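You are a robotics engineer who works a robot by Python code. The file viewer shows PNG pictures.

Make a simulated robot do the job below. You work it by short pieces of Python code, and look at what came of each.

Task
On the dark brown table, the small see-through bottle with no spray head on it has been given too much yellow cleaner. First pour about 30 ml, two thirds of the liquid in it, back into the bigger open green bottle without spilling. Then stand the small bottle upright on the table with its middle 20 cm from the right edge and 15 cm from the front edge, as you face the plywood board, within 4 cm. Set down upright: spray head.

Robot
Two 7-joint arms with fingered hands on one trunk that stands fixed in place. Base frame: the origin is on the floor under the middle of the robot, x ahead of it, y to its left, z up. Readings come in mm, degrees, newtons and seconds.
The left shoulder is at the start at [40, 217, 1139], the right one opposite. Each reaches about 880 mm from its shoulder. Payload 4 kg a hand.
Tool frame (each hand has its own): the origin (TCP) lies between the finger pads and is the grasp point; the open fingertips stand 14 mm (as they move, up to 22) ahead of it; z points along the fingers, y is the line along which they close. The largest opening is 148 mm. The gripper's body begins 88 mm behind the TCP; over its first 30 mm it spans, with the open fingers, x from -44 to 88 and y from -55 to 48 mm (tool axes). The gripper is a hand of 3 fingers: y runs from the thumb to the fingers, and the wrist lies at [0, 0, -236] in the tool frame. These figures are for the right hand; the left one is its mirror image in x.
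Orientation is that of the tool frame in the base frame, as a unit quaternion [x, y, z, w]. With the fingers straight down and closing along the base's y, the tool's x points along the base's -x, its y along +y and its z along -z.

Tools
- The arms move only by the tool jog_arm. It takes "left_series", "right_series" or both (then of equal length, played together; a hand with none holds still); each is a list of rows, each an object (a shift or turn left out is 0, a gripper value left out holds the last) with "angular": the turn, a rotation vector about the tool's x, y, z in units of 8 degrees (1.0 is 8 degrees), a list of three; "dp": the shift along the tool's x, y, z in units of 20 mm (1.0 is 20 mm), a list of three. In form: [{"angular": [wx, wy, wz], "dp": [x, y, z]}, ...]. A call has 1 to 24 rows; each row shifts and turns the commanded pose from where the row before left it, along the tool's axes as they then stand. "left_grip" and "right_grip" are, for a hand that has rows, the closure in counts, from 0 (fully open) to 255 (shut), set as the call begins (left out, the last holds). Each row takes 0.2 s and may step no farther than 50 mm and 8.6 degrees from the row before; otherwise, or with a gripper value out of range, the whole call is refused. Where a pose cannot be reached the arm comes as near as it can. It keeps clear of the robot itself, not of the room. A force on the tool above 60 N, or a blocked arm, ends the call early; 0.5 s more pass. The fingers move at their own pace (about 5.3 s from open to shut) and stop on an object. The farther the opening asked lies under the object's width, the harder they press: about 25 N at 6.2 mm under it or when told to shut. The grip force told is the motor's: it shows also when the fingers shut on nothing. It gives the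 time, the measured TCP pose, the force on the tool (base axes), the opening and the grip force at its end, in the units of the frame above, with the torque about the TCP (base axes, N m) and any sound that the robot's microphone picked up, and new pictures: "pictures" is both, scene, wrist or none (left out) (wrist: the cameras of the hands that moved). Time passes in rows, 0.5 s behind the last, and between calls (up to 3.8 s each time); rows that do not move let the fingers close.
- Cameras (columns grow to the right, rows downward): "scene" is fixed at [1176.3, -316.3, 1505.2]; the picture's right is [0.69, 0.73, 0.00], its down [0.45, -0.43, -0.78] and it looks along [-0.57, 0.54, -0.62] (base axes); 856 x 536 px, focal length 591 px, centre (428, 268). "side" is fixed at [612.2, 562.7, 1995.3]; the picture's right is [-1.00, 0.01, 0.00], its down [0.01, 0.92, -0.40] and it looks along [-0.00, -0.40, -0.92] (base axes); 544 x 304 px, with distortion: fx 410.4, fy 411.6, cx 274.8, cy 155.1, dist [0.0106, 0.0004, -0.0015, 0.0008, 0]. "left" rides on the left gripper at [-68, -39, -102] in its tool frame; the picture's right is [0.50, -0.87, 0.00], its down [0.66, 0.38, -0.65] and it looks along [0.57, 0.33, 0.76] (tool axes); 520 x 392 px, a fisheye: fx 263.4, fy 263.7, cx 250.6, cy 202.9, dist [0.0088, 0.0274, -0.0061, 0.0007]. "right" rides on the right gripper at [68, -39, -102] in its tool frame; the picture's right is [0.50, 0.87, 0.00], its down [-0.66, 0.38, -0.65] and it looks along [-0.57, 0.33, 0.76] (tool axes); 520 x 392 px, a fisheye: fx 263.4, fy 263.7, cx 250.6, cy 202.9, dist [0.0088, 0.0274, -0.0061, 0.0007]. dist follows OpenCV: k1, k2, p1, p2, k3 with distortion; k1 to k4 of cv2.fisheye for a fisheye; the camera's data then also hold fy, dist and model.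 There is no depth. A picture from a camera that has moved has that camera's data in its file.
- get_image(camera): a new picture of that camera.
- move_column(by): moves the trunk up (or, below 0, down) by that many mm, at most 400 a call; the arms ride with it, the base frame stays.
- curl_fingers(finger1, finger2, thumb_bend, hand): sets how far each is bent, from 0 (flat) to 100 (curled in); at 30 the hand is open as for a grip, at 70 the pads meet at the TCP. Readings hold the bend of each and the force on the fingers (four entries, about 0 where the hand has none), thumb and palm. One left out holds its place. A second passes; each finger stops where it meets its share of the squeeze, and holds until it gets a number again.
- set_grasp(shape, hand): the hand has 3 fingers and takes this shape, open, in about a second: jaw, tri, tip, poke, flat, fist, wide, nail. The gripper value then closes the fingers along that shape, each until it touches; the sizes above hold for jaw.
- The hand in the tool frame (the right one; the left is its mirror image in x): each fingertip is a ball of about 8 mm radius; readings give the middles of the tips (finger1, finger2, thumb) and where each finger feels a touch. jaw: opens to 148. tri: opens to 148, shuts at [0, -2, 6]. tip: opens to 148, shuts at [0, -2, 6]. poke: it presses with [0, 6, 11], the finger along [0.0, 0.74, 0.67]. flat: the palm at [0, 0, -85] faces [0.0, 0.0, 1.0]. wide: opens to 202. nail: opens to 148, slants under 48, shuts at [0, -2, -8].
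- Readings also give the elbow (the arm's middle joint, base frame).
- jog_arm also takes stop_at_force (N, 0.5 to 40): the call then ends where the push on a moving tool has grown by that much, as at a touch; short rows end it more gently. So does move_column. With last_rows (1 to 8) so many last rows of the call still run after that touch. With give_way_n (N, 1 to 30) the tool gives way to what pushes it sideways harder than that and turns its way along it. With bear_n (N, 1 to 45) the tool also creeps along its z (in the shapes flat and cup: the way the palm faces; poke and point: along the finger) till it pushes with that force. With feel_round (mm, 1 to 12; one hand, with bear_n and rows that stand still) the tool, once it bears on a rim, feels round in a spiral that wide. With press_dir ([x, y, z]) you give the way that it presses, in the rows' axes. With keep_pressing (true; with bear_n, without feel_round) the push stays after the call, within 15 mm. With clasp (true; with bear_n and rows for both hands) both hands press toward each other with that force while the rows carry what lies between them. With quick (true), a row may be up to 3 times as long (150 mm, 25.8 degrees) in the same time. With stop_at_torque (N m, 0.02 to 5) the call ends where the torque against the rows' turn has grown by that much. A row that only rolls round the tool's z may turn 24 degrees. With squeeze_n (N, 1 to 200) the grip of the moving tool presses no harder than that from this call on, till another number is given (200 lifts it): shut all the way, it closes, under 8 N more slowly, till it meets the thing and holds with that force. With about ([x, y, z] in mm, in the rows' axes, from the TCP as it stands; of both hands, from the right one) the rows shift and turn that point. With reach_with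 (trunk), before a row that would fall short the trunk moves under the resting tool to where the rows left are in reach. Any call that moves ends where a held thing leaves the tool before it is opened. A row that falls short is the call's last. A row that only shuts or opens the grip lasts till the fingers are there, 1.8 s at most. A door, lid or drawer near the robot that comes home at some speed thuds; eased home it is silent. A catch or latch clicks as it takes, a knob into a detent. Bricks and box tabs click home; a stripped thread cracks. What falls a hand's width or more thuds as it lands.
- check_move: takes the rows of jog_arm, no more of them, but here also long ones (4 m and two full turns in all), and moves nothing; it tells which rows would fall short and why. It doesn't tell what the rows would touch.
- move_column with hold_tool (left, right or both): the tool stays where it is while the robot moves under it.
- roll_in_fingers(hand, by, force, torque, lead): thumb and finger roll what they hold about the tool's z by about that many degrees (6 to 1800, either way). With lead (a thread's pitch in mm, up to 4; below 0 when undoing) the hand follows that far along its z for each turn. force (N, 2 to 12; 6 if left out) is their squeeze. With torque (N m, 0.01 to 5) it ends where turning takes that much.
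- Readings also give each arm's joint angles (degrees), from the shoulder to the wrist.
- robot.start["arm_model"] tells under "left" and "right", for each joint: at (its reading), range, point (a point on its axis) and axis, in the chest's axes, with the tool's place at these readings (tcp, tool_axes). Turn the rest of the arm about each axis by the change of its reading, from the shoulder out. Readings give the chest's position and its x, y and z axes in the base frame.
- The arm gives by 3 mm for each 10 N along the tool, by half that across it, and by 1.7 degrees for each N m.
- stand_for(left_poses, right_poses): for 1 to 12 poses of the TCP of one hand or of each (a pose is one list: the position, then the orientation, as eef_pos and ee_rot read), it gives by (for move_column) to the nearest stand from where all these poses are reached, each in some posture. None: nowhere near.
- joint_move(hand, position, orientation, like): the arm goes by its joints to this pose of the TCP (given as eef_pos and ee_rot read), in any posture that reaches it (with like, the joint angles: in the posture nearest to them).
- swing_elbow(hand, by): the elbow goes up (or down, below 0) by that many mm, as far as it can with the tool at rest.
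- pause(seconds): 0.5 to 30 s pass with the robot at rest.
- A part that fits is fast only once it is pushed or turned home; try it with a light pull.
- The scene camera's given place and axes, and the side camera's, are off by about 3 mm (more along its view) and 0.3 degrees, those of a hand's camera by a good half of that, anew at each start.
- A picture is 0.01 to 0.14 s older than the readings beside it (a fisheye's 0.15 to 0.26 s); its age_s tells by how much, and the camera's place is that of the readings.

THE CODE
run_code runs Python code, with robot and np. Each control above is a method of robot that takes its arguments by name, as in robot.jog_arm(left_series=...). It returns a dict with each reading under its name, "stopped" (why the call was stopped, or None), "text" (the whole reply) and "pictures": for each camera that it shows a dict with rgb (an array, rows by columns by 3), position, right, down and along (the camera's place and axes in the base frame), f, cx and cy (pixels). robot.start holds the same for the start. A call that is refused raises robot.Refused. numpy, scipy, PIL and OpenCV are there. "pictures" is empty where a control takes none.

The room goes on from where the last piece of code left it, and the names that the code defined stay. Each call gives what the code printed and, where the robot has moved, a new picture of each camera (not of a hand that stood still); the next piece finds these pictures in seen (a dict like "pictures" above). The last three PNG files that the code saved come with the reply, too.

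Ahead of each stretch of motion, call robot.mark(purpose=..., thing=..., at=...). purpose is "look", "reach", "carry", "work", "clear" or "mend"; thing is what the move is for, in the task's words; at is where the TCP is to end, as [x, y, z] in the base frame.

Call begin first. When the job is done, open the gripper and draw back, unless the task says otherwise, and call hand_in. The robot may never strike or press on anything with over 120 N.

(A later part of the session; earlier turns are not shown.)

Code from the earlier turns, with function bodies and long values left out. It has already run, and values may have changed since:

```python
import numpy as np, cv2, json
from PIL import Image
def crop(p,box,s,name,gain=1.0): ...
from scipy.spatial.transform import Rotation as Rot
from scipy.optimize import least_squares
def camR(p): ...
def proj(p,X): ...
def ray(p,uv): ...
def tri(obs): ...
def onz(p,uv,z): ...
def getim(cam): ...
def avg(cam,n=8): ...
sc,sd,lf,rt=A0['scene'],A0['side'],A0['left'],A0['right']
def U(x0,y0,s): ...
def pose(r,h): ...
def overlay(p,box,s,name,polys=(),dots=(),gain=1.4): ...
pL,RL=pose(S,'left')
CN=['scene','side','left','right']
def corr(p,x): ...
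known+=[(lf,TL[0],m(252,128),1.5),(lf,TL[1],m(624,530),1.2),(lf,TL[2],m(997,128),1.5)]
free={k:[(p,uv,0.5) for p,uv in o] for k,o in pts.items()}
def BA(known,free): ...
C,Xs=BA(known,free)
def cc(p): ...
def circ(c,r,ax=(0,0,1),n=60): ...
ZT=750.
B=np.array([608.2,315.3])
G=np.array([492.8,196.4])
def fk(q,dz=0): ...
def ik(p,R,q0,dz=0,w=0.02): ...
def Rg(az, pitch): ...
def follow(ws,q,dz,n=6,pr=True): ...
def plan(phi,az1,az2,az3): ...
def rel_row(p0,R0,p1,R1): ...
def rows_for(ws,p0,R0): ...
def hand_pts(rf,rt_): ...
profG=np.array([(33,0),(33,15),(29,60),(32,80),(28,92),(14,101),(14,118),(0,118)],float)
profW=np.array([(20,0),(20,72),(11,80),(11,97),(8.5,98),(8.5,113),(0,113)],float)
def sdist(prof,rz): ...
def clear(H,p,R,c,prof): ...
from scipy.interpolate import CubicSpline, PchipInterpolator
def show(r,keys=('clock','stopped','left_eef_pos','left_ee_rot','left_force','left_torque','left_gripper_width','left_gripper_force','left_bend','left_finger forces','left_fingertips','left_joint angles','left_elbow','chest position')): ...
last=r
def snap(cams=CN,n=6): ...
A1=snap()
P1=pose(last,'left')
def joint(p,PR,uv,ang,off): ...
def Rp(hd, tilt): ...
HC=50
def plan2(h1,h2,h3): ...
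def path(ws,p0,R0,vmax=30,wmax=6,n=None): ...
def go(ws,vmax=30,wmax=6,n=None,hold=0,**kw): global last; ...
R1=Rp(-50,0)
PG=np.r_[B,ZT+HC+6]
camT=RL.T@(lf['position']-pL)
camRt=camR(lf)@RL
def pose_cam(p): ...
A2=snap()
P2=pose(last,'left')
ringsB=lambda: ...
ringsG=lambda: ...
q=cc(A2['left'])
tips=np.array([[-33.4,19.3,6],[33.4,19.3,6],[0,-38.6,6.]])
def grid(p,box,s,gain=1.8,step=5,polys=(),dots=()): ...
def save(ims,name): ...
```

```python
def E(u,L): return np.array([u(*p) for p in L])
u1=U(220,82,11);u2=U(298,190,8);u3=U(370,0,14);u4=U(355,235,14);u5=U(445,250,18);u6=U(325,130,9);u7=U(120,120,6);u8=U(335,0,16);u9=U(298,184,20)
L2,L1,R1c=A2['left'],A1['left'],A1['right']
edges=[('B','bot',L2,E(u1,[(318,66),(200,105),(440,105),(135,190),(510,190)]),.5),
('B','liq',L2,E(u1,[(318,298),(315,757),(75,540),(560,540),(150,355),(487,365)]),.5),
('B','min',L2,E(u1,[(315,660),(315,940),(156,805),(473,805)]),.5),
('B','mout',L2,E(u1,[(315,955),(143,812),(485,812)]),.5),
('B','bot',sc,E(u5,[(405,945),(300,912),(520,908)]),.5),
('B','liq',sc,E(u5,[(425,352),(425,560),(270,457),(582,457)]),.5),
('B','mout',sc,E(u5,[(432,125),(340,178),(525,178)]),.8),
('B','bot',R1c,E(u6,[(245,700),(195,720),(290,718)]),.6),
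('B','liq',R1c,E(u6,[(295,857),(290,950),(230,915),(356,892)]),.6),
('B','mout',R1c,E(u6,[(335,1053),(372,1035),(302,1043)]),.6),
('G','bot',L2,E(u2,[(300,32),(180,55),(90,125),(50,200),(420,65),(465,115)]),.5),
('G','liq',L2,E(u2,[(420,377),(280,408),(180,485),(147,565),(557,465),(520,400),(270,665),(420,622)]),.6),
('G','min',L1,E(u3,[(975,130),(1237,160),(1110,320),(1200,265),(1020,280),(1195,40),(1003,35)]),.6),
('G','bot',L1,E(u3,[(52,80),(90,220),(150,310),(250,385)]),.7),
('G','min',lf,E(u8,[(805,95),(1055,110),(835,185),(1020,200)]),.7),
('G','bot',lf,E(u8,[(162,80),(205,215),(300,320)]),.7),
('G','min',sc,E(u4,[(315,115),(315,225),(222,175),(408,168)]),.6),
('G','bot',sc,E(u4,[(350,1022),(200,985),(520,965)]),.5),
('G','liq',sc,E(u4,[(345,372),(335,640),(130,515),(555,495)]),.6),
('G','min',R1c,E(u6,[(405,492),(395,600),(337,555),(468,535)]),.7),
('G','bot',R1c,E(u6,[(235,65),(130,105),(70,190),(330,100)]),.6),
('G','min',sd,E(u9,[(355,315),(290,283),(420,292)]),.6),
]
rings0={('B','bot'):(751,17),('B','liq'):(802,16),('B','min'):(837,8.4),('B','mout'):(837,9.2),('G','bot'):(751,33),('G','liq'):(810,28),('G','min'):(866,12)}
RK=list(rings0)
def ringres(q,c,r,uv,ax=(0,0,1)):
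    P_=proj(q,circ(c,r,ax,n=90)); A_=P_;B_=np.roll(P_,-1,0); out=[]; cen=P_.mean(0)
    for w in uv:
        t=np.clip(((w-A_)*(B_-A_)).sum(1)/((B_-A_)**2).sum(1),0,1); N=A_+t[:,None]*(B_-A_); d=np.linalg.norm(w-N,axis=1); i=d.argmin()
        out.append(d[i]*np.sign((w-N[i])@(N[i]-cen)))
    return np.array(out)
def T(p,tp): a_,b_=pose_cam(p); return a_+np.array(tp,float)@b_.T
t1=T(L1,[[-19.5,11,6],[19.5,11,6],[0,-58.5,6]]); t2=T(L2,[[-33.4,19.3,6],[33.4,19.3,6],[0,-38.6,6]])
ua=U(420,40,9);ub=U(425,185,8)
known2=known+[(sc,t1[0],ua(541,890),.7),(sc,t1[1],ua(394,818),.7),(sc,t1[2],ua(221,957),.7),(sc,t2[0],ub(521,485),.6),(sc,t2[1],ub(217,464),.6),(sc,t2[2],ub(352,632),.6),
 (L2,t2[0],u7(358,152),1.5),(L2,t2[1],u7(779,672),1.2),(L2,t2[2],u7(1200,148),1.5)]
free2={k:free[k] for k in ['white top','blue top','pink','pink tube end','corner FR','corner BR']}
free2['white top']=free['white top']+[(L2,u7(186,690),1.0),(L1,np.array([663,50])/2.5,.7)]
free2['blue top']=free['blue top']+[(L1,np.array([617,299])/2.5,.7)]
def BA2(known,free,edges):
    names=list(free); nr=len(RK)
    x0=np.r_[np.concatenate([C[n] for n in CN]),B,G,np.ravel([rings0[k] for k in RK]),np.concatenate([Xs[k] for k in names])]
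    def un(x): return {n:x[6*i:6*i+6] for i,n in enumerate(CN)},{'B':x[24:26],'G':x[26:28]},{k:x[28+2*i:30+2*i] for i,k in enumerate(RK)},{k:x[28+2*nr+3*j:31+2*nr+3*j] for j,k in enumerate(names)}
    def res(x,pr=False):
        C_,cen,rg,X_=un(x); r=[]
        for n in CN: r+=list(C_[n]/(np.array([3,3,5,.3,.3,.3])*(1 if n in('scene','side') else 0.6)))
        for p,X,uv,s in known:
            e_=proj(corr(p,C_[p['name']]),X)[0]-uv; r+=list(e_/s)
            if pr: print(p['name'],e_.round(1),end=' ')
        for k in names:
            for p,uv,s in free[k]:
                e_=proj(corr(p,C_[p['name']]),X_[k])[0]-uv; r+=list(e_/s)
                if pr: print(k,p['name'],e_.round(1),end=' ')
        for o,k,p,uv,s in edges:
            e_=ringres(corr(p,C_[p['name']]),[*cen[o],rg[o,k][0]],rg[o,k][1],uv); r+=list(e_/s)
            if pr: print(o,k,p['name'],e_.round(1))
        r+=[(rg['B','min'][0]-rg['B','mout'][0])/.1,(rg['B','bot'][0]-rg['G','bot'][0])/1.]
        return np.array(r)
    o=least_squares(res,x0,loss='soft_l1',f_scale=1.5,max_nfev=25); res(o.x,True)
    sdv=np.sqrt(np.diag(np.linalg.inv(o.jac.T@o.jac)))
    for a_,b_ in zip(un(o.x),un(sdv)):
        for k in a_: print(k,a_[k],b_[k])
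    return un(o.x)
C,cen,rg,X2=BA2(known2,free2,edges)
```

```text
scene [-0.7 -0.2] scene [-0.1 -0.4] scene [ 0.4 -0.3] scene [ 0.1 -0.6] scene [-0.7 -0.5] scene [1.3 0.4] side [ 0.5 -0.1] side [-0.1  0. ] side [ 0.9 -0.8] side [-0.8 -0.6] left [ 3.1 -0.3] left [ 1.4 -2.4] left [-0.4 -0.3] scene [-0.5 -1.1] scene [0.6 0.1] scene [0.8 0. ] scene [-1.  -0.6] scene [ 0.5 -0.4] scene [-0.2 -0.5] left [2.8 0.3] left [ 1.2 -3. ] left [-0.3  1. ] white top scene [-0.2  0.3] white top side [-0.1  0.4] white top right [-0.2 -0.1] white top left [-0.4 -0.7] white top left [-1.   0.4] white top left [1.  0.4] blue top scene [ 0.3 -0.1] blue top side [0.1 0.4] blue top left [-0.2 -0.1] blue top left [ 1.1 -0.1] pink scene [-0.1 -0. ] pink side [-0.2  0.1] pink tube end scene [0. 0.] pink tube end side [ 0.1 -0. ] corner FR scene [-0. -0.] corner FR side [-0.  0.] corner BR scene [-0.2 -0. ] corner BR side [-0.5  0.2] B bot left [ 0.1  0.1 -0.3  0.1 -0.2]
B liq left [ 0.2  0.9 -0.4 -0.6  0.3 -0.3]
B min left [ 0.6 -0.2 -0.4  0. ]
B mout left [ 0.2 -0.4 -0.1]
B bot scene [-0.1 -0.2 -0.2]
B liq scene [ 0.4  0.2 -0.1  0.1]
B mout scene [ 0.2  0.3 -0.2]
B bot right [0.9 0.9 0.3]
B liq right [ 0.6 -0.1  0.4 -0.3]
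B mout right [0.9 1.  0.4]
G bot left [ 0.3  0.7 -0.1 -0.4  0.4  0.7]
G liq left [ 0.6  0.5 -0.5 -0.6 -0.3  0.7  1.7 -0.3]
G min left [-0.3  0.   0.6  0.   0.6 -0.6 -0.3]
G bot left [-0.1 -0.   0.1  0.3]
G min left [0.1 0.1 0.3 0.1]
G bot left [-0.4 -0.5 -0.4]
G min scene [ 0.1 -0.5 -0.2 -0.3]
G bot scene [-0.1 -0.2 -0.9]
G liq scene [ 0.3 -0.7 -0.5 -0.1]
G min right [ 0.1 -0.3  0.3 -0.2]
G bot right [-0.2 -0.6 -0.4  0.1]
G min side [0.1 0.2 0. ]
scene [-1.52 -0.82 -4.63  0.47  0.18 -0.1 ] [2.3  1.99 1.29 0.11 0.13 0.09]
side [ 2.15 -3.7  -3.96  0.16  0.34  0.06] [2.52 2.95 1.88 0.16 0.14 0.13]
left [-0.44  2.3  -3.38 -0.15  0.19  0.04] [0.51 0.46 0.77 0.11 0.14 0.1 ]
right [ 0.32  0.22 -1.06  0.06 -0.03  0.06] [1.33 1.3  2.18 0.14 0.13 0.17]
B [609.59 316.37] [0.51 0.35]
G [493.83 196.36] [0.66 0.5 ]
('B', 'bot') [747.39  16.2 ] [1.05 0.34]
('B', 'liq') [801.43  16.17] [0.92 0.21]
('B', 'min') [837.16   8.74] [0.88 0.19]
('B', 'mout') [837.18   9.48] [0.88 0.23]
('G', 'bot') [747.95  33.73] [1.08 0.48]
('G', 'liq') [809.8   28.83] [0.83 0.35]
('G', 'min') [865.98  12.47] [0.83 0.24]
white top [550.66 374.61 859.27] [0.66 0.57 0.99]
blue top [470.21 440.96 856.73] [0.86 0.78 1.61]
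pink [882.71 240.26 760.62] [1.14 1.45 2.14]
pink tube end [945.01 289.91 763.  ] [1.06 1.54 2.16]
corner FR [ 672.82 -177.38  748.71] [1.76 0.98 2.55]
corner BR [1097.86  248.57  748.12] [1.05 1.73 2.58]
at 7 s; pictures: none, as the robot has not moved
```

```python
B=cen['B'].copy(); G=cen['G'].copy(); ZT=748.
def rest_pose(): return pose_cam(getim('left'))
def go(ws,vmax=30,wmax=6,n=None,hold=0,start=None,**kw):
    global last,CMD
    p0,R0=start if start is not None else rest_pose()
    rows=rows_for(path(ws,p0,R0,vmax,wmax,n),p0,R0)+[{'dp':[0,0,0]}]*hold
    assert len(rows)<=24,len(rows)
    last=robot.jog_arm(left_series=rows,**kw); show(last); CMD=(ws[-1][-2],ws[-1][-1])
    p,R=pose(last,'left'); print('rows',len(rows),'miss',p-ws[-1][-2],np.degrees(Rot.from_matrix(R@ws[-1][-1].T).as_rotvec()))
    return last
PG=np.r_[B,804]
robot.mark(purpose='reach',thing='small see-through bottle with no spray head',at=PG.round(0).tolist())
r=go([(PG,R1)],vmax=14)
A3=snap(['left','scene'],4)
if not r['stopped'] and np.linalg.norm(pose(r,'left')[0]-PG)<2.5:
    last=robot.jog_arm(left_series=[{'dp':[0,0,0]}]*3,left_grip=255,squeeze_n=12); show(last)
A4=snap(['left','scene','right'],4)
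save([grid(A3['left'],(150,110,350,300),3.5,1.6,step=20),grid(A4['left'],(150,110,350,300),3.5,1.6,step=20)],'a.png')
```

```text
clock: 8.7
left_eef_pos: [609.5, 317.4, 804.4]
left_ee_rot: [-0.342, 0.94, 0.0, 0.001]
left_force: [-0.2, 0.2, 0.1]
left_torque: [0.0, 0.01, 0.0]
left_gripper_width: 61.1
left_gripper_force: 0.1
left_shape: jaw
left_bend: [53.0, 53.0, 53.0]
left_finger forces: [0.0, 0.1, 0.1, 0.1, 0.0, 0.1]
left_fingertips: [[-33.7, 19.7, 5.4], [33.4, 19.4, 5.9], [-0.3, -38.2, 6.1]]
left_joint angles: [91.9, 38.3, -87.0, 66.2, -128.9, 115.6, -60.5]
left_elbow: [343.3, 420.3, 1024.6]
left joints allow a turn about the tool's z of: [110.0, -250.0]
trunk travel left (down, up): [-180.0, 326.0]
chest position: [4.8, 1.3, 1011.6]
chest axes: [[1.0, 0.0, -0.005], [0.0, 1.0, -0.0011], [0.005, 0.0011, 1.0]]
rows 7 miss [-0.09  1.03  0.4 ] [ 0.04 -0.11 -0.01]
clock: 10.6
left_eef_pos: [609.4, 317.4, 804.2]
left_ee_rot: [-0.342, 0.94, 0.0, 0.001]
left_force: [0.6, 0.2, 0.2]
left_mean force: [-0.17, -0.05, 0.04]
left_torque: [0.04, -0.02, -0.03]
left_gripper_width: 29.3
left_gripper_force: 12.0
left_shape: jaw
left_bend: [63.0, 63.0, 62.0]
left_finger forces: [10.4, 11.3, 0.0, 0.0, 10.8, 0.1]
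left_fingertips: [[-17.1, 11.0, 5.8], [19.1, 11.9, 6.7], [-0.3, -21.7, 4.9]]
left_touch: [[-14.4, 8.5, 5.6], [13.7, 7.7, 6.1], [-0.9, -16.1, 4.3]]
left_joint angles: [91.9, 38.3, -87.0, 66.2, -128.9, 115.5, -60.5]
left_elbow: [343.3, 420.3, 1024.6]
left joints allow a turn about the tool's z of: [110.0, -250.0]
trunk travel left (down, up): [-180.0, 326.0]
chest position: [4.8, 1.3, 1011.6]
chest axes: [[1.0, 0.0, -0.005], [0.0, 1.0, -0.001], [0.005, 0.001, 1.0]]
at 11 s; pictures: scene, left, side, a.png
```

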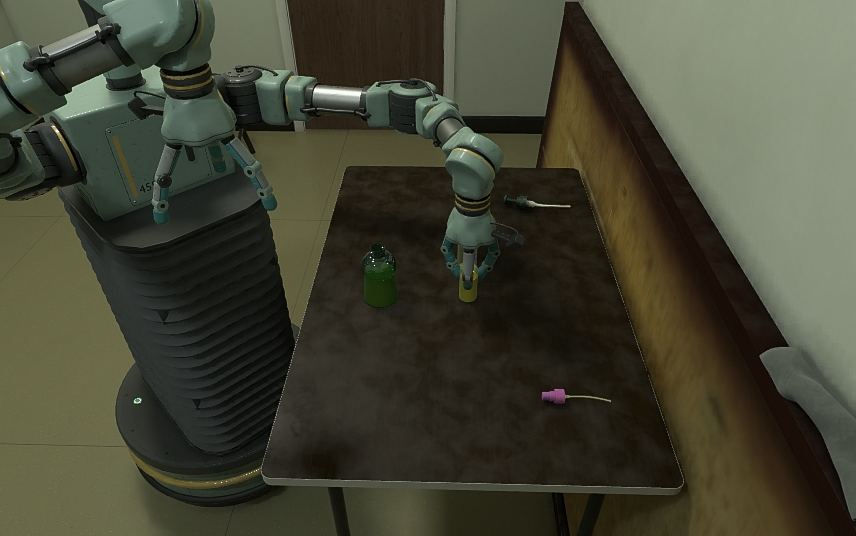

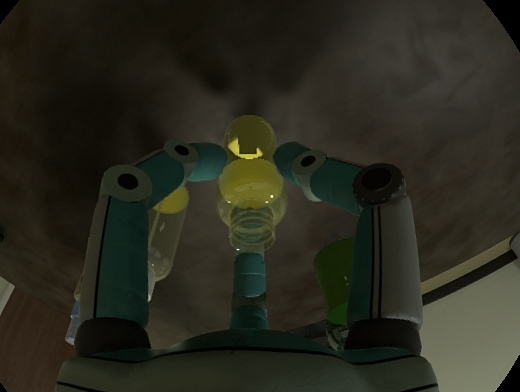

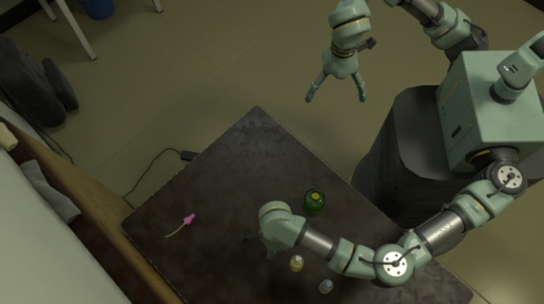

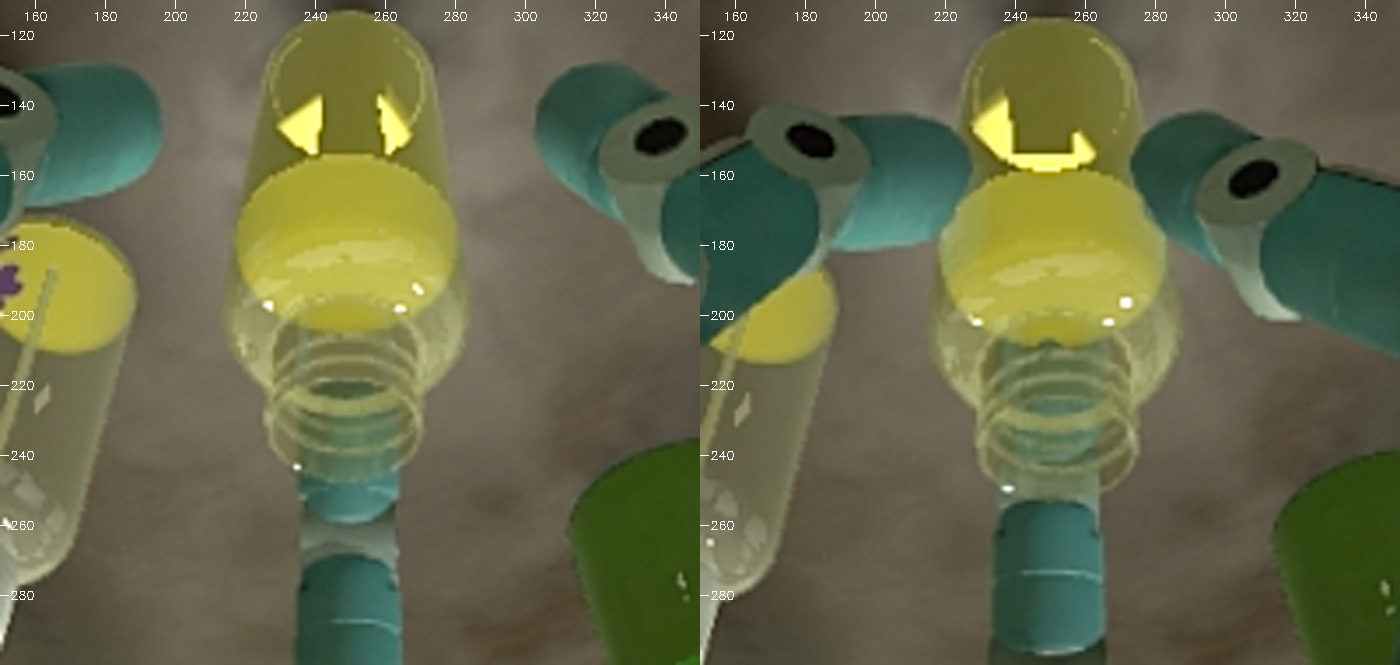

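```python
save([grid(A3['left'],(205,105,295,258),8,1.7,step=10),grid(A4['left'],(205,105,295,258),8,1.7,step=10)],'a.png')
save([grid(A3['scene'],(440,245,500,310),11,1.5,step=10),grid(A4['scene'],(440,245,500,310),11,1.5,step=10)],'b.png')
print(pose_cam(A3['left'])[0],pose_cam(A4['left'])[0])
```

```text
[608.61 316.4  805.27] [608.59 316.36 805.09]
at 11 s; pictures: a.png, b.png
```

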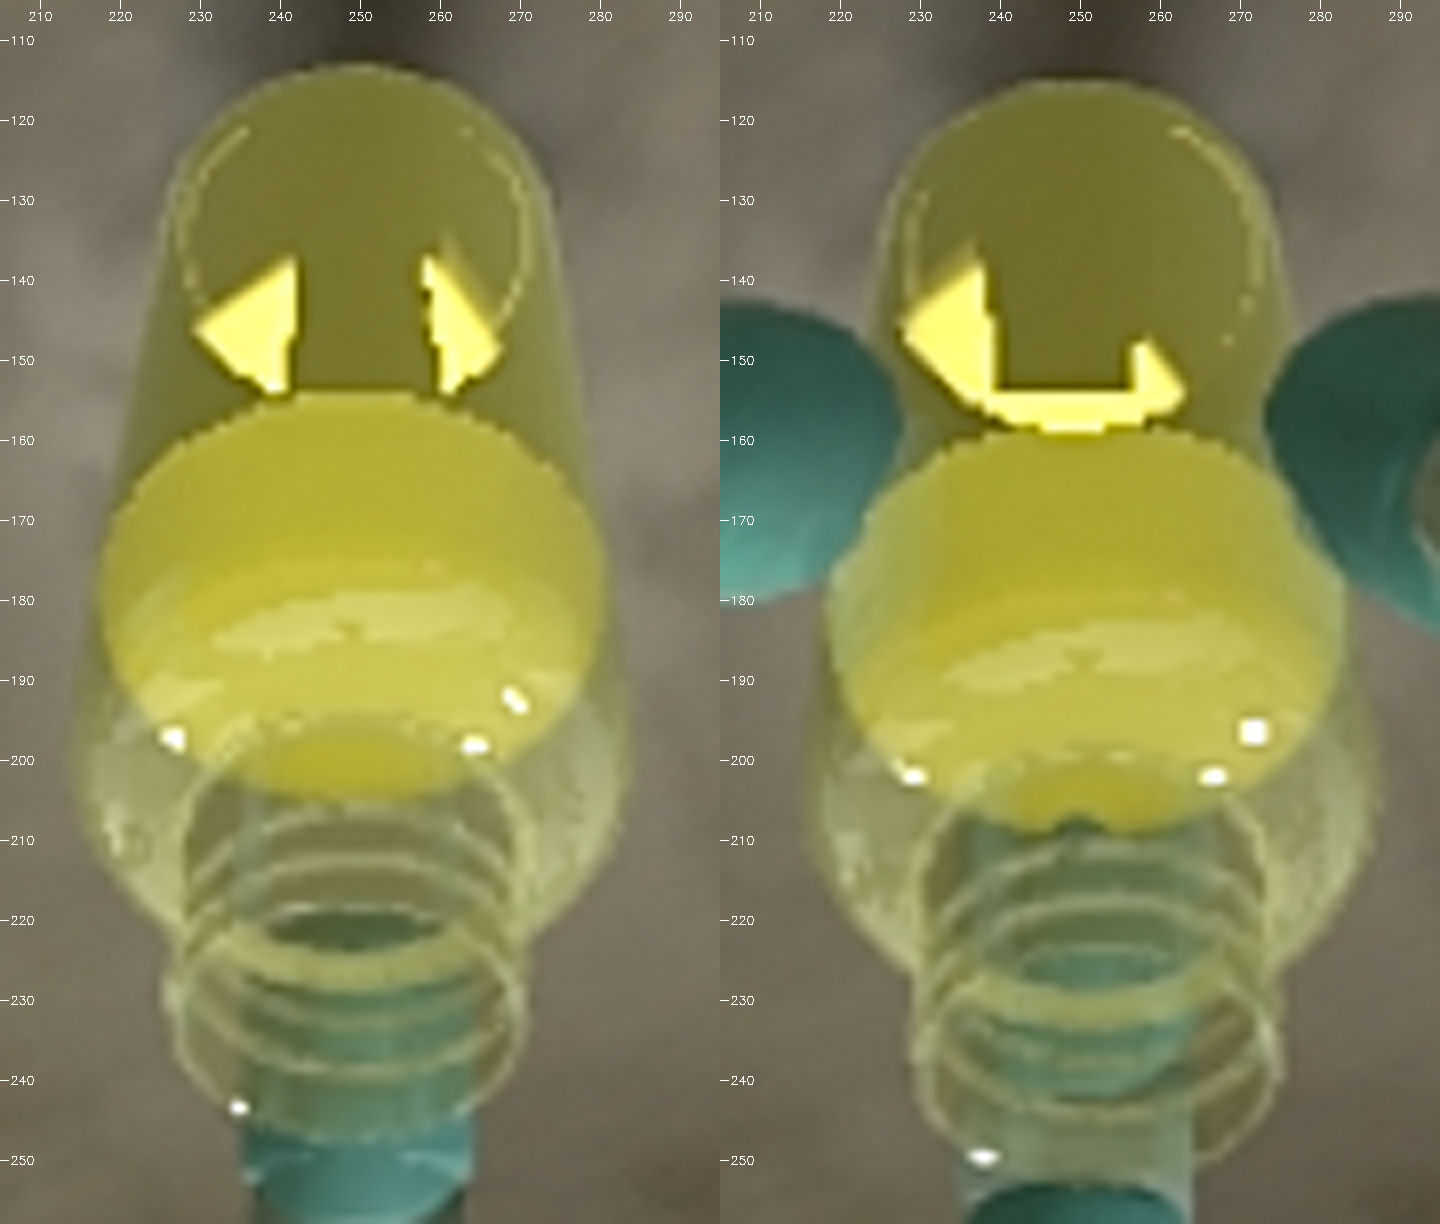

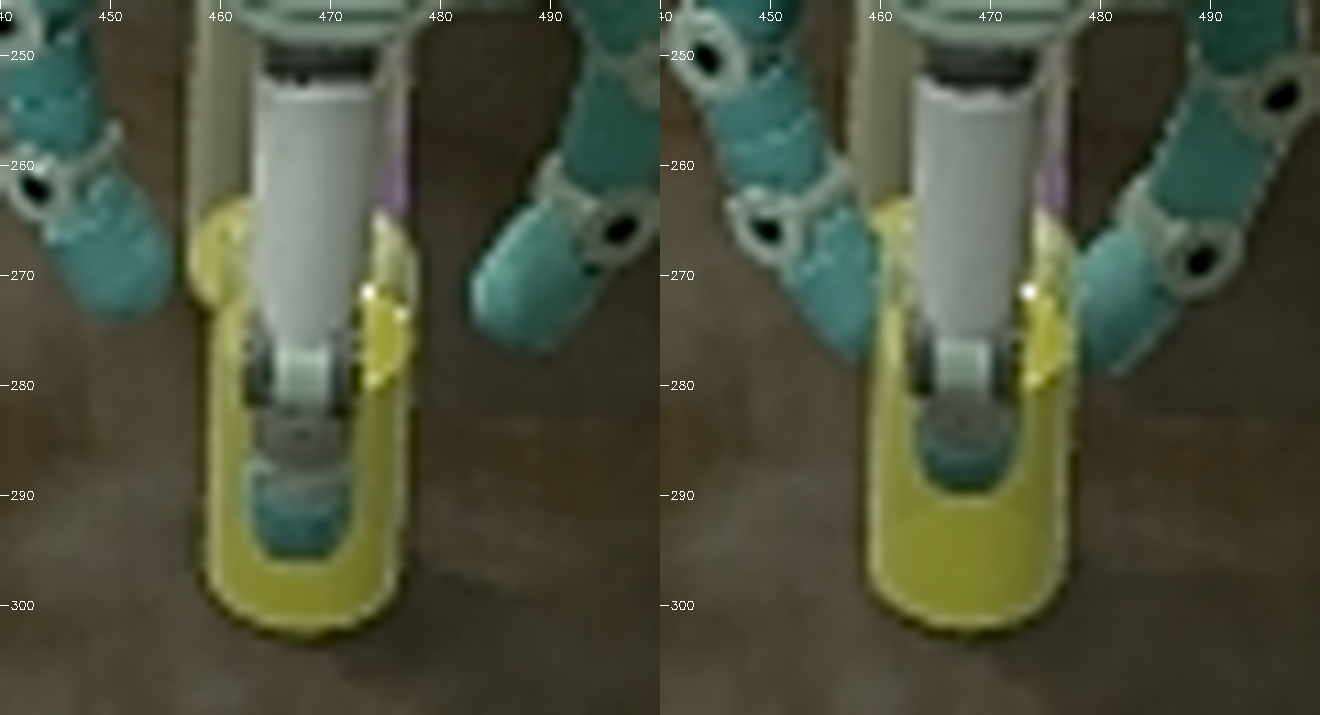

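```python
camT=np.array([-67.7,-39.1,-102.])
def toolcam(p,corrected=True):
    q=dict(p); q['position']=camT.copy(); q['right'],q['down'],q['along']=camRt; q['name']='left'
    return corr(q,CL) if corrected else q
print(camRt.round(4).tolist())
u3_=U(205,105,8); u4_=lambda x,y:u3_(x-720,y)
L3=A3['left']
edges3=edges+[('B','bot',L3,E(u3_,[(365,62),(250,100),(480,103),(185,170),(540,172)]),.8),
 ('B','liq',L3,E(u3_,[(355,392),(350,800),(100,595),(608,592),(170,463),(540,465),(150,712),(560,712)]),.8),
 ('B','mout',L3,E(u3_,[(163,1000),(528,1005),(345,852),(345,1143)]),.8)]
CL=np.zeros(6)
def fit_single(q,ed,Rl=16.15):
    # upright bottle in tool frame: x,y, z of rings, radii
    def f(x):
        r=[]
        for k,z,rad in (('bot',x[2],x[5]),('liq',x[3],Rl),('mout',x[4],x[6])): r+=list(ringres(q,[x[0],x[1],z],rad,ed[k]))
        return r+[(x[5]-Rl)/0.3]
    o=least_squares(f,[0,0,56,3,-33,16,9.4]); return o.x,np.round(o.fun,1)
ed3={k:uv for o,k,p,uv,s in edges3 if p is L3}; ed2={k:uv for o,k,p,uv,s in edges3 if p is L2 and o=='B'}
print(fit_single(toolcam(L3),ed3))
def f(x):
    r=[]
    for q,ed,off in ((toolcam(L3),ed3,np.zeros(3)),(toolcam(L2),ed2,np.r_[x[8:10],64.0])):
        for k,z,rad in (('bot',x[2],x[5]),('liq',x[3],x[7]),('mout',x[4],x[6])): r+=list(ringres(q,np.array([x[0],x[1],z])+off,rad,ed[k]))
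    return r+list((x[8:10]-(R1.T@[-2.2,1.5,0])[:2])/0.4)
o=least_squares(f,[0,0,56,3,-33,16,9.4,16,0,0]); print(o.x,np.round(o.fun,1),R1.T@[-2.2,1.5,0])
xb=o.x
prof=np.array([(16,0),(16.7,2),(16.7,66),(15.5,70),(12.5,73),(9.3,75),(9.3,89)])
def prof_rings(prof,c0,ax,step=None): return [circ(np.array(c0)+np.array(ax)*h,r,ax,n=70) for r,h in prof]
save([grid(toolcam(L3),(205,105,295,258),8,1.7,step=10,polys=prof_rings(prof,xb[:3],[0,0,-1]))],'a.png')
```

```text
[[0.4996, -0.8662, -0.0004], [0.6553, 0.3783, -0.6538], [0.5665, 0.3264, 0.7566]]
(array([  1.21,   1.44,  61.35,   7.39, -27.02,  16.18,   9.99]), array([ 0.3, -0.7,  0.3, -0.5,  0.9,  0.2, -0.1,  0.3,  0.5, -0.4, -0.3, -0.3, -0.1, -0.5, -1.8,  1.5,  1.9,  0.1]))
[  0.49   0.83  59.1    6.15 -27.95  16.17   9.82  16.02   1.01   1.79] [ 0.2 -0.7 -0.  -0.5  0.4  0.1 -0.1  0.5  0.  -0.4 -0.7 -0.1 -0.4 -0.  -2.1  1.7  1.9  0.4 -0.   0.4 -0.5  0.6  0.7  0.8 -0.9  0.2  0.3  0.4  0.7
 -1.2  0.   0.7 -1.9] [0.72 2.56 0.  ]
at 11 s; pictures: a.png
```

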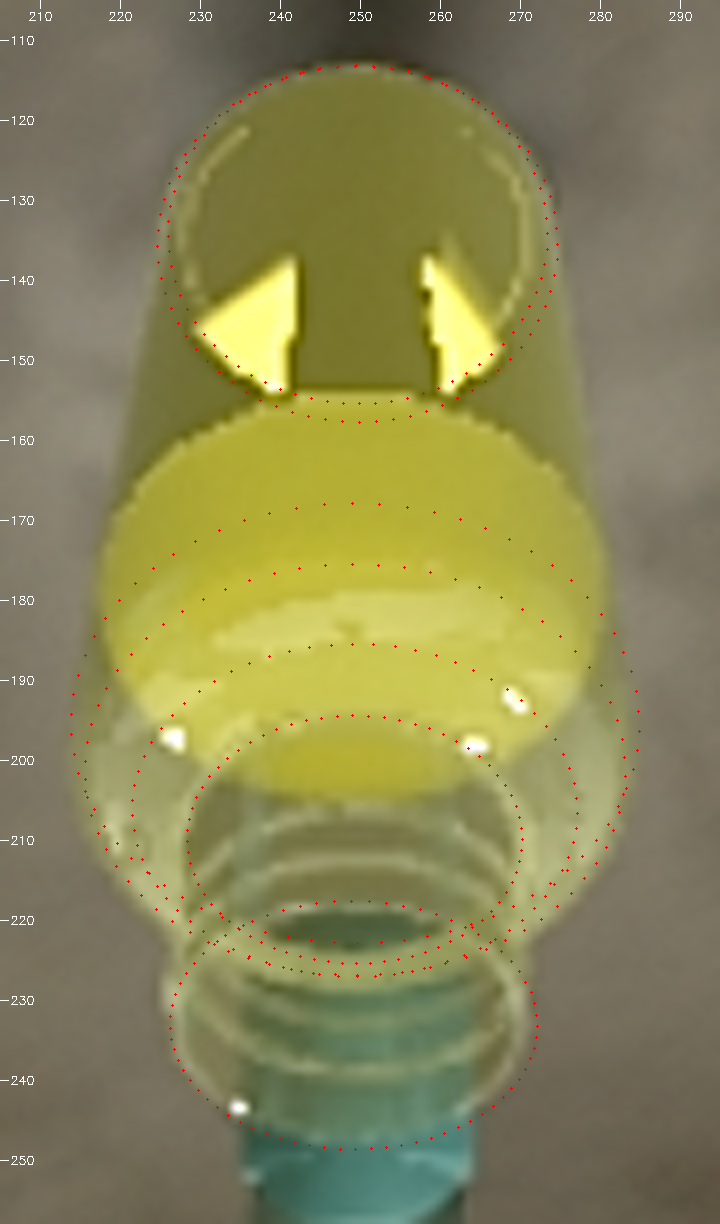

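```python
HB=88.3
profO=np.array([(15.8,0),(16.6,1.5),(16.6,66),(15.5,70),(12.5,73),(9.1,75),(9.1,HB)])
hs=np.arange(0.75,HB,0.25); rin=np.interp(hs,profO[:,1],profO[:,0])-0.5
def seg(r,d): # area of circle below offset d from centre
    d=np.clip(d,-r,r); return r*r*np.arccos(-d/r)+d*np.sqrt(r*r-d*d)
def vol(tilt,head=0):
    t=np.radians(tilt); lev=HB*np.cos(t)-rin[-1]*np.sin(t)+head
    return seg(rin,(lev-hs*np.cos(t))/np.sin(t)).sum()*0.25/1000
V0=(np.pi*rin[hs<53]**2).sum()*.25/1000; print('V0',V0)
for t in (55,60,62,64,66,68,70,74,78,80,82,83,84,85,86,87,88,90): print(t,[round(vol(t,h_),1) for h_ in (0,1,2,3)])
def hand_pts2():
    L=[]
    for ang in (150,30,270):
        d=np.array([np.cos(np.radians(ang)),np.sin(np.radians(ang)),0]); K=[(21.5,6),(40,-8.3),(52.5,-39),(40,-90)]
        for j,((r0,z0),(r1,z1)) in enumerate(zip(K[:-1],K[1:])):
            for t in np.linspace(0,1,6): L.append([*(d*(r0+(r1-r0)*t)+[0,0,z0+(z1-z0)*t]),9 if j==0 else 11])
    for z,r in [(-85,30),(-88,50),(-100,55),(-120,50),(-140,40)]:
        for X in circ([0,0,z],r,n=36): L.append([*X,0])
    return np.array(L)
H=hand_pts2(); MT=np.array([1.8,1.5,-29.2])
HBt=np.c_[np.vstack([circ(MT+[0,0,HB-h],np.interp(h,profO[:,1],profO[:,0])+(0.7 if h>75 else 0),n=36) for h in np.r_[0:60:10,60:HB:2,HB]])]; HBt=np.c_[HBt,np.zeros(len(HBt))]
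ZG=866.
def pourpose(hd,t,up,back,side=0):
    R=Rp(hd,t); f=np.array([np.cos(np.radians(hd)),np.sin(np.radians(hd)),0]); s=np.cross([0,0,1],f)
    lip=MT+[0,9.1,0]
    return np.r_[G,ZG+up]+f*back+s*side-R@lip,R
for t,up,back in [(50,16,4),(55,14,3),(60,12,3),(65,9,3),(70,8,3),(75,7,3),(80,6,3),(86,5,3)]:
    p,R=pourpose(-55,t,up,back); print(t,up,'hand %.1f bottle %.1f'%(clear(H,p,R,G,profG),clear(HBt,p,R,G,profG)))
q0=np.array(last['left_joint angles'])
for dz in (-128,-30,0):
  for hd in (-55,-65):
    print(dz,hd); ws=[('lift',PG+[0,0,max(90,dz+128)],R1)]+[('t%d'%t,*pourpose(hd,t,up,b_)) for t,up,b_ in [(50,25,10),(65,9,3),(76,7,3),(88,5,3)]]
    follow(ws,q0,dz,n=8)
```

```text
V0 42.528822728445896
55 [np.float64(56.7), np.float64(57.5), np.float64(58.2), np.float64(59.0)]
60 [np.float64(54.7), np.float64(55.7), np.float64(56.6), np.float64(57.5)]
62 [np.float64(53.6), np.float64(54.7), np.float64(55.8), np.float64(56.7)]
64 [np.float64(52.5), np.float64(53.7), np.float64(54.8), np.float64(55.9)]
66 [np.float64(51.1), np.float64(52.4), np.float64(53.7), np.float64(54.8)]
68 [np.float64(49.5), np.float64(50.9), np.float64(52.3), np.float64(53.6)]
70 [np.float64(47.5), np.float64(49.2), np.float64(50.7), np.float64(52.2)]
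74 [np.float64(42.2), np.float64(44.3), np.float64(46.3), np.float64(48.2)]
78 [np.float64(34.6), np.float64(37.0), np.float64(39.4), np.float64(41.7)]
80 [np.float64(30.4), np.float64(32.8), np.float64(35.3), np.float64(37.8)]
82 [np.float64(26.2), np.float64(28.6), np.float64(31.1), np.float64(33.6)]
83 [np.float64(24.0), np.float64(26.5), np.float64(29.0), np.float64(31.5)]
84 [np.float64(21.9), np.float64(24.3), np.float64(26.8), np.float64(29.3)]
85 [np.float64(19.9), np.float64(22.2), np.float64(24.7), np.float64(27.2)]
86 [np.float64(17.8), np.float64(20.2), np.float64(22.6), np.float64(25.1)]
87 [np.float64(15.8), np.float64(18.1), np.float64(20.5), np.float64(23.0)]
88 [np.float64(13.9), np.float64(16.1), np.float64(18.4), np.float64(20.9)]
90 [np.float64(10.2), np.float64(12.3), np.float64(14.5), np.float64(16.8)]
50 16 hand 10.5 bottle -0.1
55 14 hand 10.4 bottle 0.4
60 12 hand 10.0 bottle 0.9
65 9 hand 8.9 bottle 1.9
70 8 hand 9.6 bottle 2.4
75 7 hand 10.2 bottle 2.9
80 6 hand 10.4 bottle 3.3
86 5 hand 10.2 bottle 3.6
-128 -55
lift     [ 102.   35.  -91.   60. -128.  125.  -69.] err 0.0 elbow [ 349.  403. 1078.] wrist [ 610.  316. 1130.]
t50      [  62.   57.  -48.  119. -116.   74.  -20.] err 0.0 elbow [244. 509. 927.] wrist [ 414.  313. 1032.]
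t65      [  45.   61.  -39.  121. -108.   51.  -22.] err 0.0 elbow [196. 525. 890.] wrist [392. 344. 972.]
t76      [ 34.  60. -33. 121. -99.  37. -29.] err 0.0 elbow [172. 525. 864.] wrist [384. 357. 933.]
t88      [ 23.  55. -23. 118. -83.  30. -48.] err 0.0 elbow [150. 508. 819.] wrist [379. 364. 889.]
-128 -65
lift     [ 102.   35.  -91.   60. -128.  125.  -69.] err 0.0 elbow [ 349.  403. 1078.] wrist [ 610.  316. 1130.]
t50      [  63.   56.  -49.  113. -106.   76.  -36.] err 0.0 elbow [249. 506. 928.] wrist [ 436.  325. 1032.]
t65      [ 47.  59. -38. 114. -94.  58. -43.] err 0.0 elbow [206. 519. 887.] wrist [420. 360. 972.]
t76      [ 36.  57. -30. 113. -83.  49. -53.] err 0.0 elbow [185. 515. 855.] wrist [413. 374. 933.]
t88      [ 25.  51. -21. 110. -72.  47. -68.] err 0.0 elbow [167. 495. 809.] wrist [410. 381. 889.]
-30 -55
lift     [  92.   37.  -87.   64. -129.  115.  -61.] err 0.0 elbow [ 349.  415. 1119.] wrist [ 610.  316. 1138.]
t50      [  50.   57.  -51.  117. -120.   61.  -21.] err 0.0 elbow [221. 509. 982.] wrist [ 414.  313. 1032.]
t65      [  35.   59.  -44.  116. -107.   38.  -29.] err 0.0 elbow [175. 519. 953.] wrist [392. 344. 972.]
t76      [ 25.  57. -37. 113. -88.  29. -48.] err 0.0 elbow [152. 512. 924.] wrist [384. 357. 933.]
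t88      [ 13.  47. -22. 109. -71.  33. -75.] err 0.0 elbow [124. 476. 865.] wrist [379. 364. 889.]
-30 -65
lift     [  92.   37.  -87.   64. -129.  115.  -61.] err 0.0 elbow [ 349.  415. 1119.] wrist [ 610.  316. 1138.]
t50      [  51.   56.  -52.  112. -108.   64.  -39.] err 0.0 elbow [228. 505. 984.] wrist [ 436.  325. 1032.]
t65      [ 36.  57. -42. 109. -90.  48. -54.] err 0.0 elbow [186. 511. 947.] wrist [420. 360. 972.]
t76      [ 26.  53. -33. 106. -77.  45. -70.] err 0.0 elbow [165. 500. 913.] wrist [413. 374. 933.]
t88      [ 18.  46. -23. 101. -66.  49. -89.] err 0.0 elbow [146. 472. 869.] wrist [410. 381. 889.]
0 -55
lift     [  92.   37.  -87.   64. -129.  115.  -61.] err 0.0 elbow [ 349.  415. 1149.] wrist [ 610.  316. 1168.]
t50      [  46.   56.  -52.  116. -121.   58.  -22.] err 0.0 elbow [215. 506. 999.] wrist [ 414.  313. 1032.]
t65      [  32.   58.  -45.  113. -105.   35.  -33.] err 0.0 elbow [171. 515. 971.] wrist [392. 344. 972.]
t76      [ 22.  55. -36. 110. -84.  28. -56.] err 0.0 elbow [146. 504. 938.] wrist [384. 357. 933.]
t88      [ 11.  44. -21. 105. -68.  36. -84.] err 0.0 elbow [118. 463. 880.] wrist [379. 364. 889.]
0 -65
lift     [  92.   37.  -87.   64. -129.  115.  -61.] err 0.0 elbow [ 349.  415. 1149.] wrist [ 610.  316. 1168.]
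t50      [  48.   55.  -52.  110. -108.   61.  -41.] err 0.0 elbow [ 222.  503. 1001.] wrist [ 436.  325. 1032.]
t65      [ 33.  55. -42. 107. -89.  47. -59.] err 0.0 elbow [181. 506. 964.] wrist [420. 360. 972.]
t76      [ 24.  51. -33. 103. -75.  46. -76.] err 0.0 elbow [160. 492. 929.] wrist [413. 374. 933.]
t88      [ 16.  44. -23.  97. -64.  51. -95.] err 0.0 elbow [142. 463. 888.] wrist [410. 381. 889.]
at 11 s; pictures: none, as the robot has not moved
```

```python
HD=-56; W=X2['white top'][:2]; BL=X2['blue top'][:2]
Hf=np.vstack([H,[[-68,-39,-106,22]],[[0,0,z,45] for z in (-160,-190)],[[0,0,-236,70]]])
pe,Re=pourpose(HD,60,21,5)
wsC=[(np.array([572,245,912.]),Rp(-53,22)),(np.r_[pe[:2]+[14,0],900],Rp(HD,46)),(pe,Re)]
def pathclear(ws,p0,R0,**k):
    pp=path(ws,p0,R0,**k)
    print(len(pp),[[round(min(clear(h_,p,R,c_,pr) for p,R in pp),1) for c_,pr in ((W,profW),(BL,profW),(G,profG))] for h_ in (Hf,HBt)])
    return min(min(clear(h_,p,R,c_,pr) for p,R in pp) for c_,pr in ((W,profW),(BL,profW),(G,profG)) for h_ in (Hf,HBt))
print(pe)
ok=pathclear(wsC,PG+[0,0,100],R1,vmax=16,wmax=4)
assert ok>7
robot.mark(purpose='carry',thing='small see-through bottle, to the mouth of the green bottle',at=pe.round(0).tolist())
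last=robot.move_column(by=100); show(last)
A5=snap(['left'],3)
if not last['stopped'] and last['left_gripper_width']>26:
    go(wsC,vmax=16,wmax=4)
    A6=snap()
    save([grid(A5['left'],(205,105,295,258),6,1.7,step=10),grid(A6['left'],(130,105,300,310),5,1.7,step=10)],'a.png')
```

```text
[515.22 167.86 881.58]
18 [[np.float64(67.6), np.float64(110.8), np.float64(12.5)], [np.float64(54.6), np.float64(154.1), np.float64(7.1)]]
clock: 12.5
left_eef_pos: [610.6, 316.6, 902.0]
left_ee_rot: [-0.342, 0.94, 0.0, 0.001]
left_force: [-0.3, 0.4, 0.2]
left_torque: [0.02, -0.01, -0.03]
left_gripper_width: 29.3
left_gripper_force: 12.4
left_shape: jaw
left_bend: [63.0, 63.0, 62.0]
left_finger forces: [10.3, 11.2, 0.1, 0.0, 10.8, 0.1]
left_fingertips: [[-17.1, 11.0, 5.8], [19.1, 11.9, 6.7], [-0.3, -21.7, 4.9]]
left_touch: [[-13.5, 8.9, 6.0], [13.6, 6.9, 5.8], [-1.3, -17.8, 4.8]]
left_joint angles: [92.1, 38.3, -87.3, 66.4, -128.6, 115.4, -60.3]
left_elbow: [346.1, 420.0, 1119.6]
trunk travel left (down, up): [-280.0, 226.0]
chest position: [5.5, 0.5, 1107.6]
chest axes: [[1.0, 0.0, -0.0054], [0.0, 1.0, -0.0011], [0.0054, 0.0011, 1.0]]
clock: 16.6
left_eef_pos: [515.9, 169.7, 883.2]
left_ee_rot: [-0.254, 0.827, -0.479, 0.147]
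left_force: [0.1, -0.1, -0.1]
left_torque: [0.0, 0.03, 0.05]
left_gripper_width: 29.3
left_gripper_force: 12.4
left_shape: jaw
left_bend: [63.0, 63.0, 62.0]
left_finger forces: [10.4, 11.4, 0.0, 0.0, 10.5, 0.0]
left_fingertips: [[-17.1, 11.0, 5.8], [18.2, 10.7, 5.0], [-0.3, -21.7, 4.9]]
left_touch: [[-14.1, 8.2, 6.2], [14.3, 7.1, 5.8], [-1.6, -16.9, 4.8]]
left_joint angles: [40.4, 59.4, -45.6, 117.7, -111.6, 46.9, -25.6]
left_elbow: [190.2, 517.7, 966.1]
left joints allow a turn about the tool's z of: [150.0, -250.0]
trunk travel left (down, up): [-280.0, 226.0]
chest position: [4.7, 0.6, 1109.2]
chest axes: [[1.0, 0.0, -0.0041], [0.0, 1.0, -0.0013], [0.0041, 0.0013, 1.0]]
rows 18 miss [0.68 1.84 1.62] [-0.14 -0.08  0.14]
at 17 s; pictures: scene, right, left, side, a.png
```

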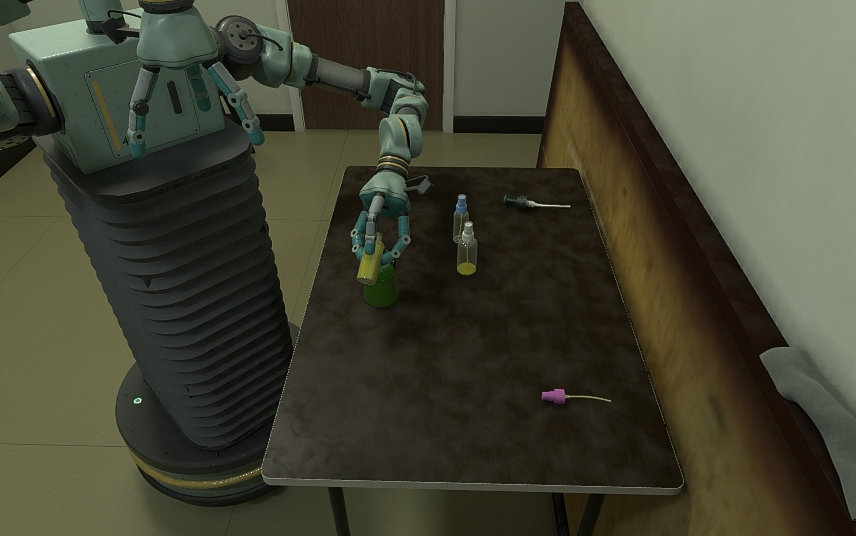

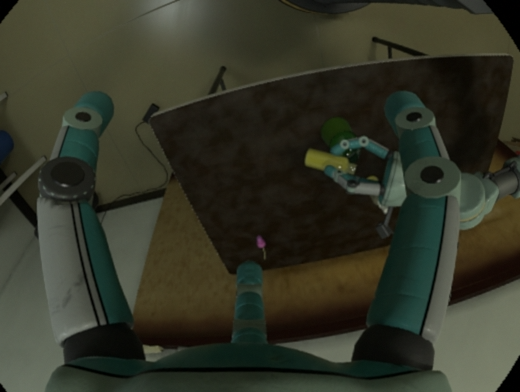

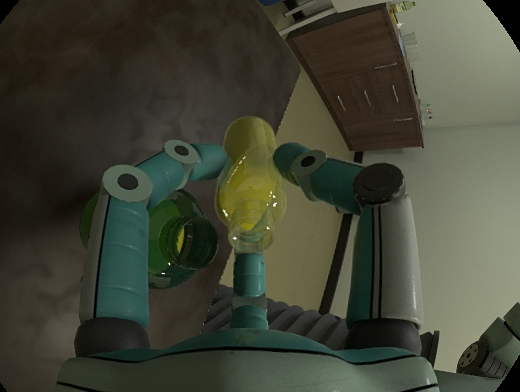

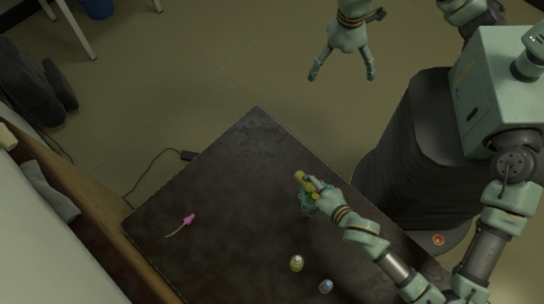

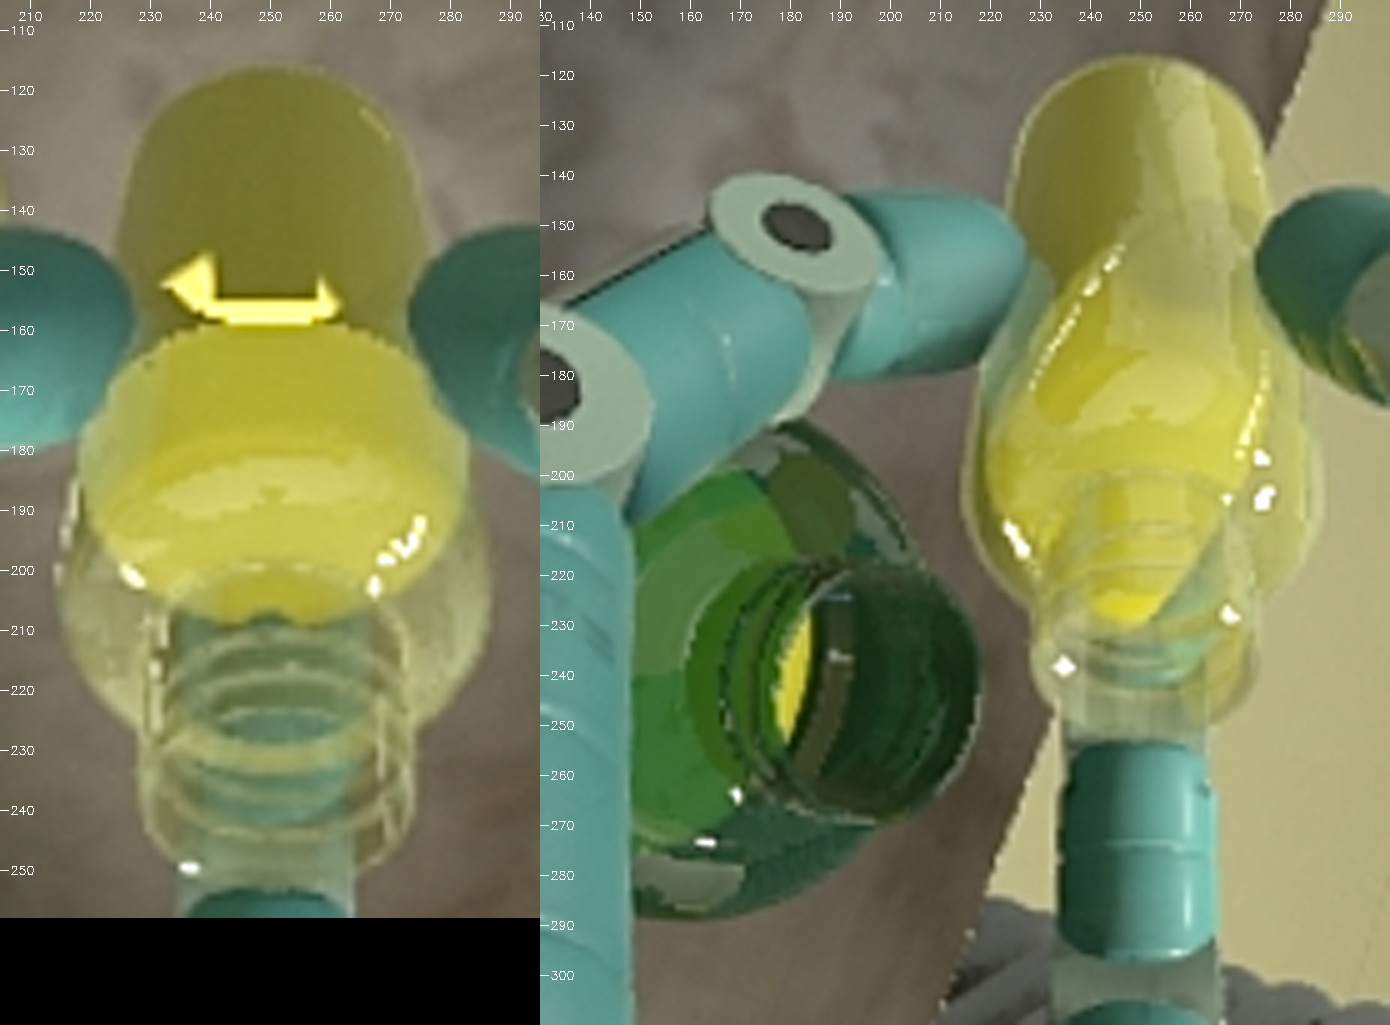

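```python
P6=pose(last,'left'); print(pose_cam(A6['left'])[0],P6[0])
u6_=U(205,105,6)
edH={'bot':E(u6_,[(272,63),(180,95),(362,95),(135,145),(405,145)]),'mout':E(u6_,[(139,797),(415,797),(277,712),(190,868),(365,868)]),'nb':E(u6_,[(275,561),(147,670),(408,665),(275,772)])}
silH=E(u6_,[(55,570),(492,565),(122,200),(422,200)])
def silres(q,c0,ax,prof,uv):
    P_=np.vstack([proj(q,x) for x in prof_rings(prof,c0,ax)]).astype(np.float32); hull=cv2.convexHull(P_*16)
    return np.array([-cv2.pointPolygonTest(hull,(float(a*16),float(b*16)),True)/16 for a,b in uv])
def fit_hand(q,ed,sil):
    def un(x):
        ax=np.array([x[3]/100,x[4]/100,-1]);ax/=np.linalg.norm(ax); return x[:3],ax
    def f(x):
        m_,ax=un(x); r=[]
        for k,h,rad in (('bot',0,16.15),('mout',HB,9.1),('nb',75,9.3)):
            if k in ed: r+=list(ringres(q,m_+ax*(h-HB),rad,ed[k],ax))
        r+=list(silres(q,m_-ax*HB,ax,profO[:5],sil))
        c=m_+ax*((5.5-m_[2])/ax[2])
        return r+list((c[:2]-[0.6,0.3])/0.7)
    o=least_squares(f,[1.5,1.5,-29,1,1],diff_step=1e-2); print(np.round(o.fun,1)); return un(o.x)
MT,AXT=fit_hand(toolcam(A5['left']),edH,silH); print(MT,np.degrees(AXT[:2]))
q=toolcam(A6['left']); p,R=P6
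gT=R.T@(np.r_[G,ZG]-p); upT=R.T@[0,0,1]
save([grid(q,(160,195,290,285),11,2.4,step=10)],'a.png')
save([grid(q,(140,105,300,295),6,2.0,step=10,polys=prof_rings(profO,MT-AXT*HB,AXT)+[circ(gT,12.4,upT)])],'b.png')
mw=p+R@MT; aw=R@AXT
save([grid(cc(A6['side']),(285,162,345,222),11,1.8,step=10,polys=[circ([*G,ZG],12.4),circ(mw,9.1,aw),circ(mw-aw*HB,16.5,aw)]),grid(cc(A6['right']),(298,112,378,192),9,2,step=10,polys=[circ([*G,ZG],12.4),circ(mw,9.1,aw),circ(mw-aw*HB,16.5,aw)])],'c.png')
```

```text
[516.47 168.83 882.97] [515.9 169.7 883.2]
[ 0.5 -0.  -0.   0.2 -0.  -0.  -0.2 -0.7 -0.9 -0.7  1.2 -0.1  0.4  2.1  0.3 -0.1 -0.7 -0.3 -0.1 -0.1]
[  0.12  -0.31 -33.57] [-0.6  -0.75]
at 17 s; pictures: a.png, b.png, c.png
```

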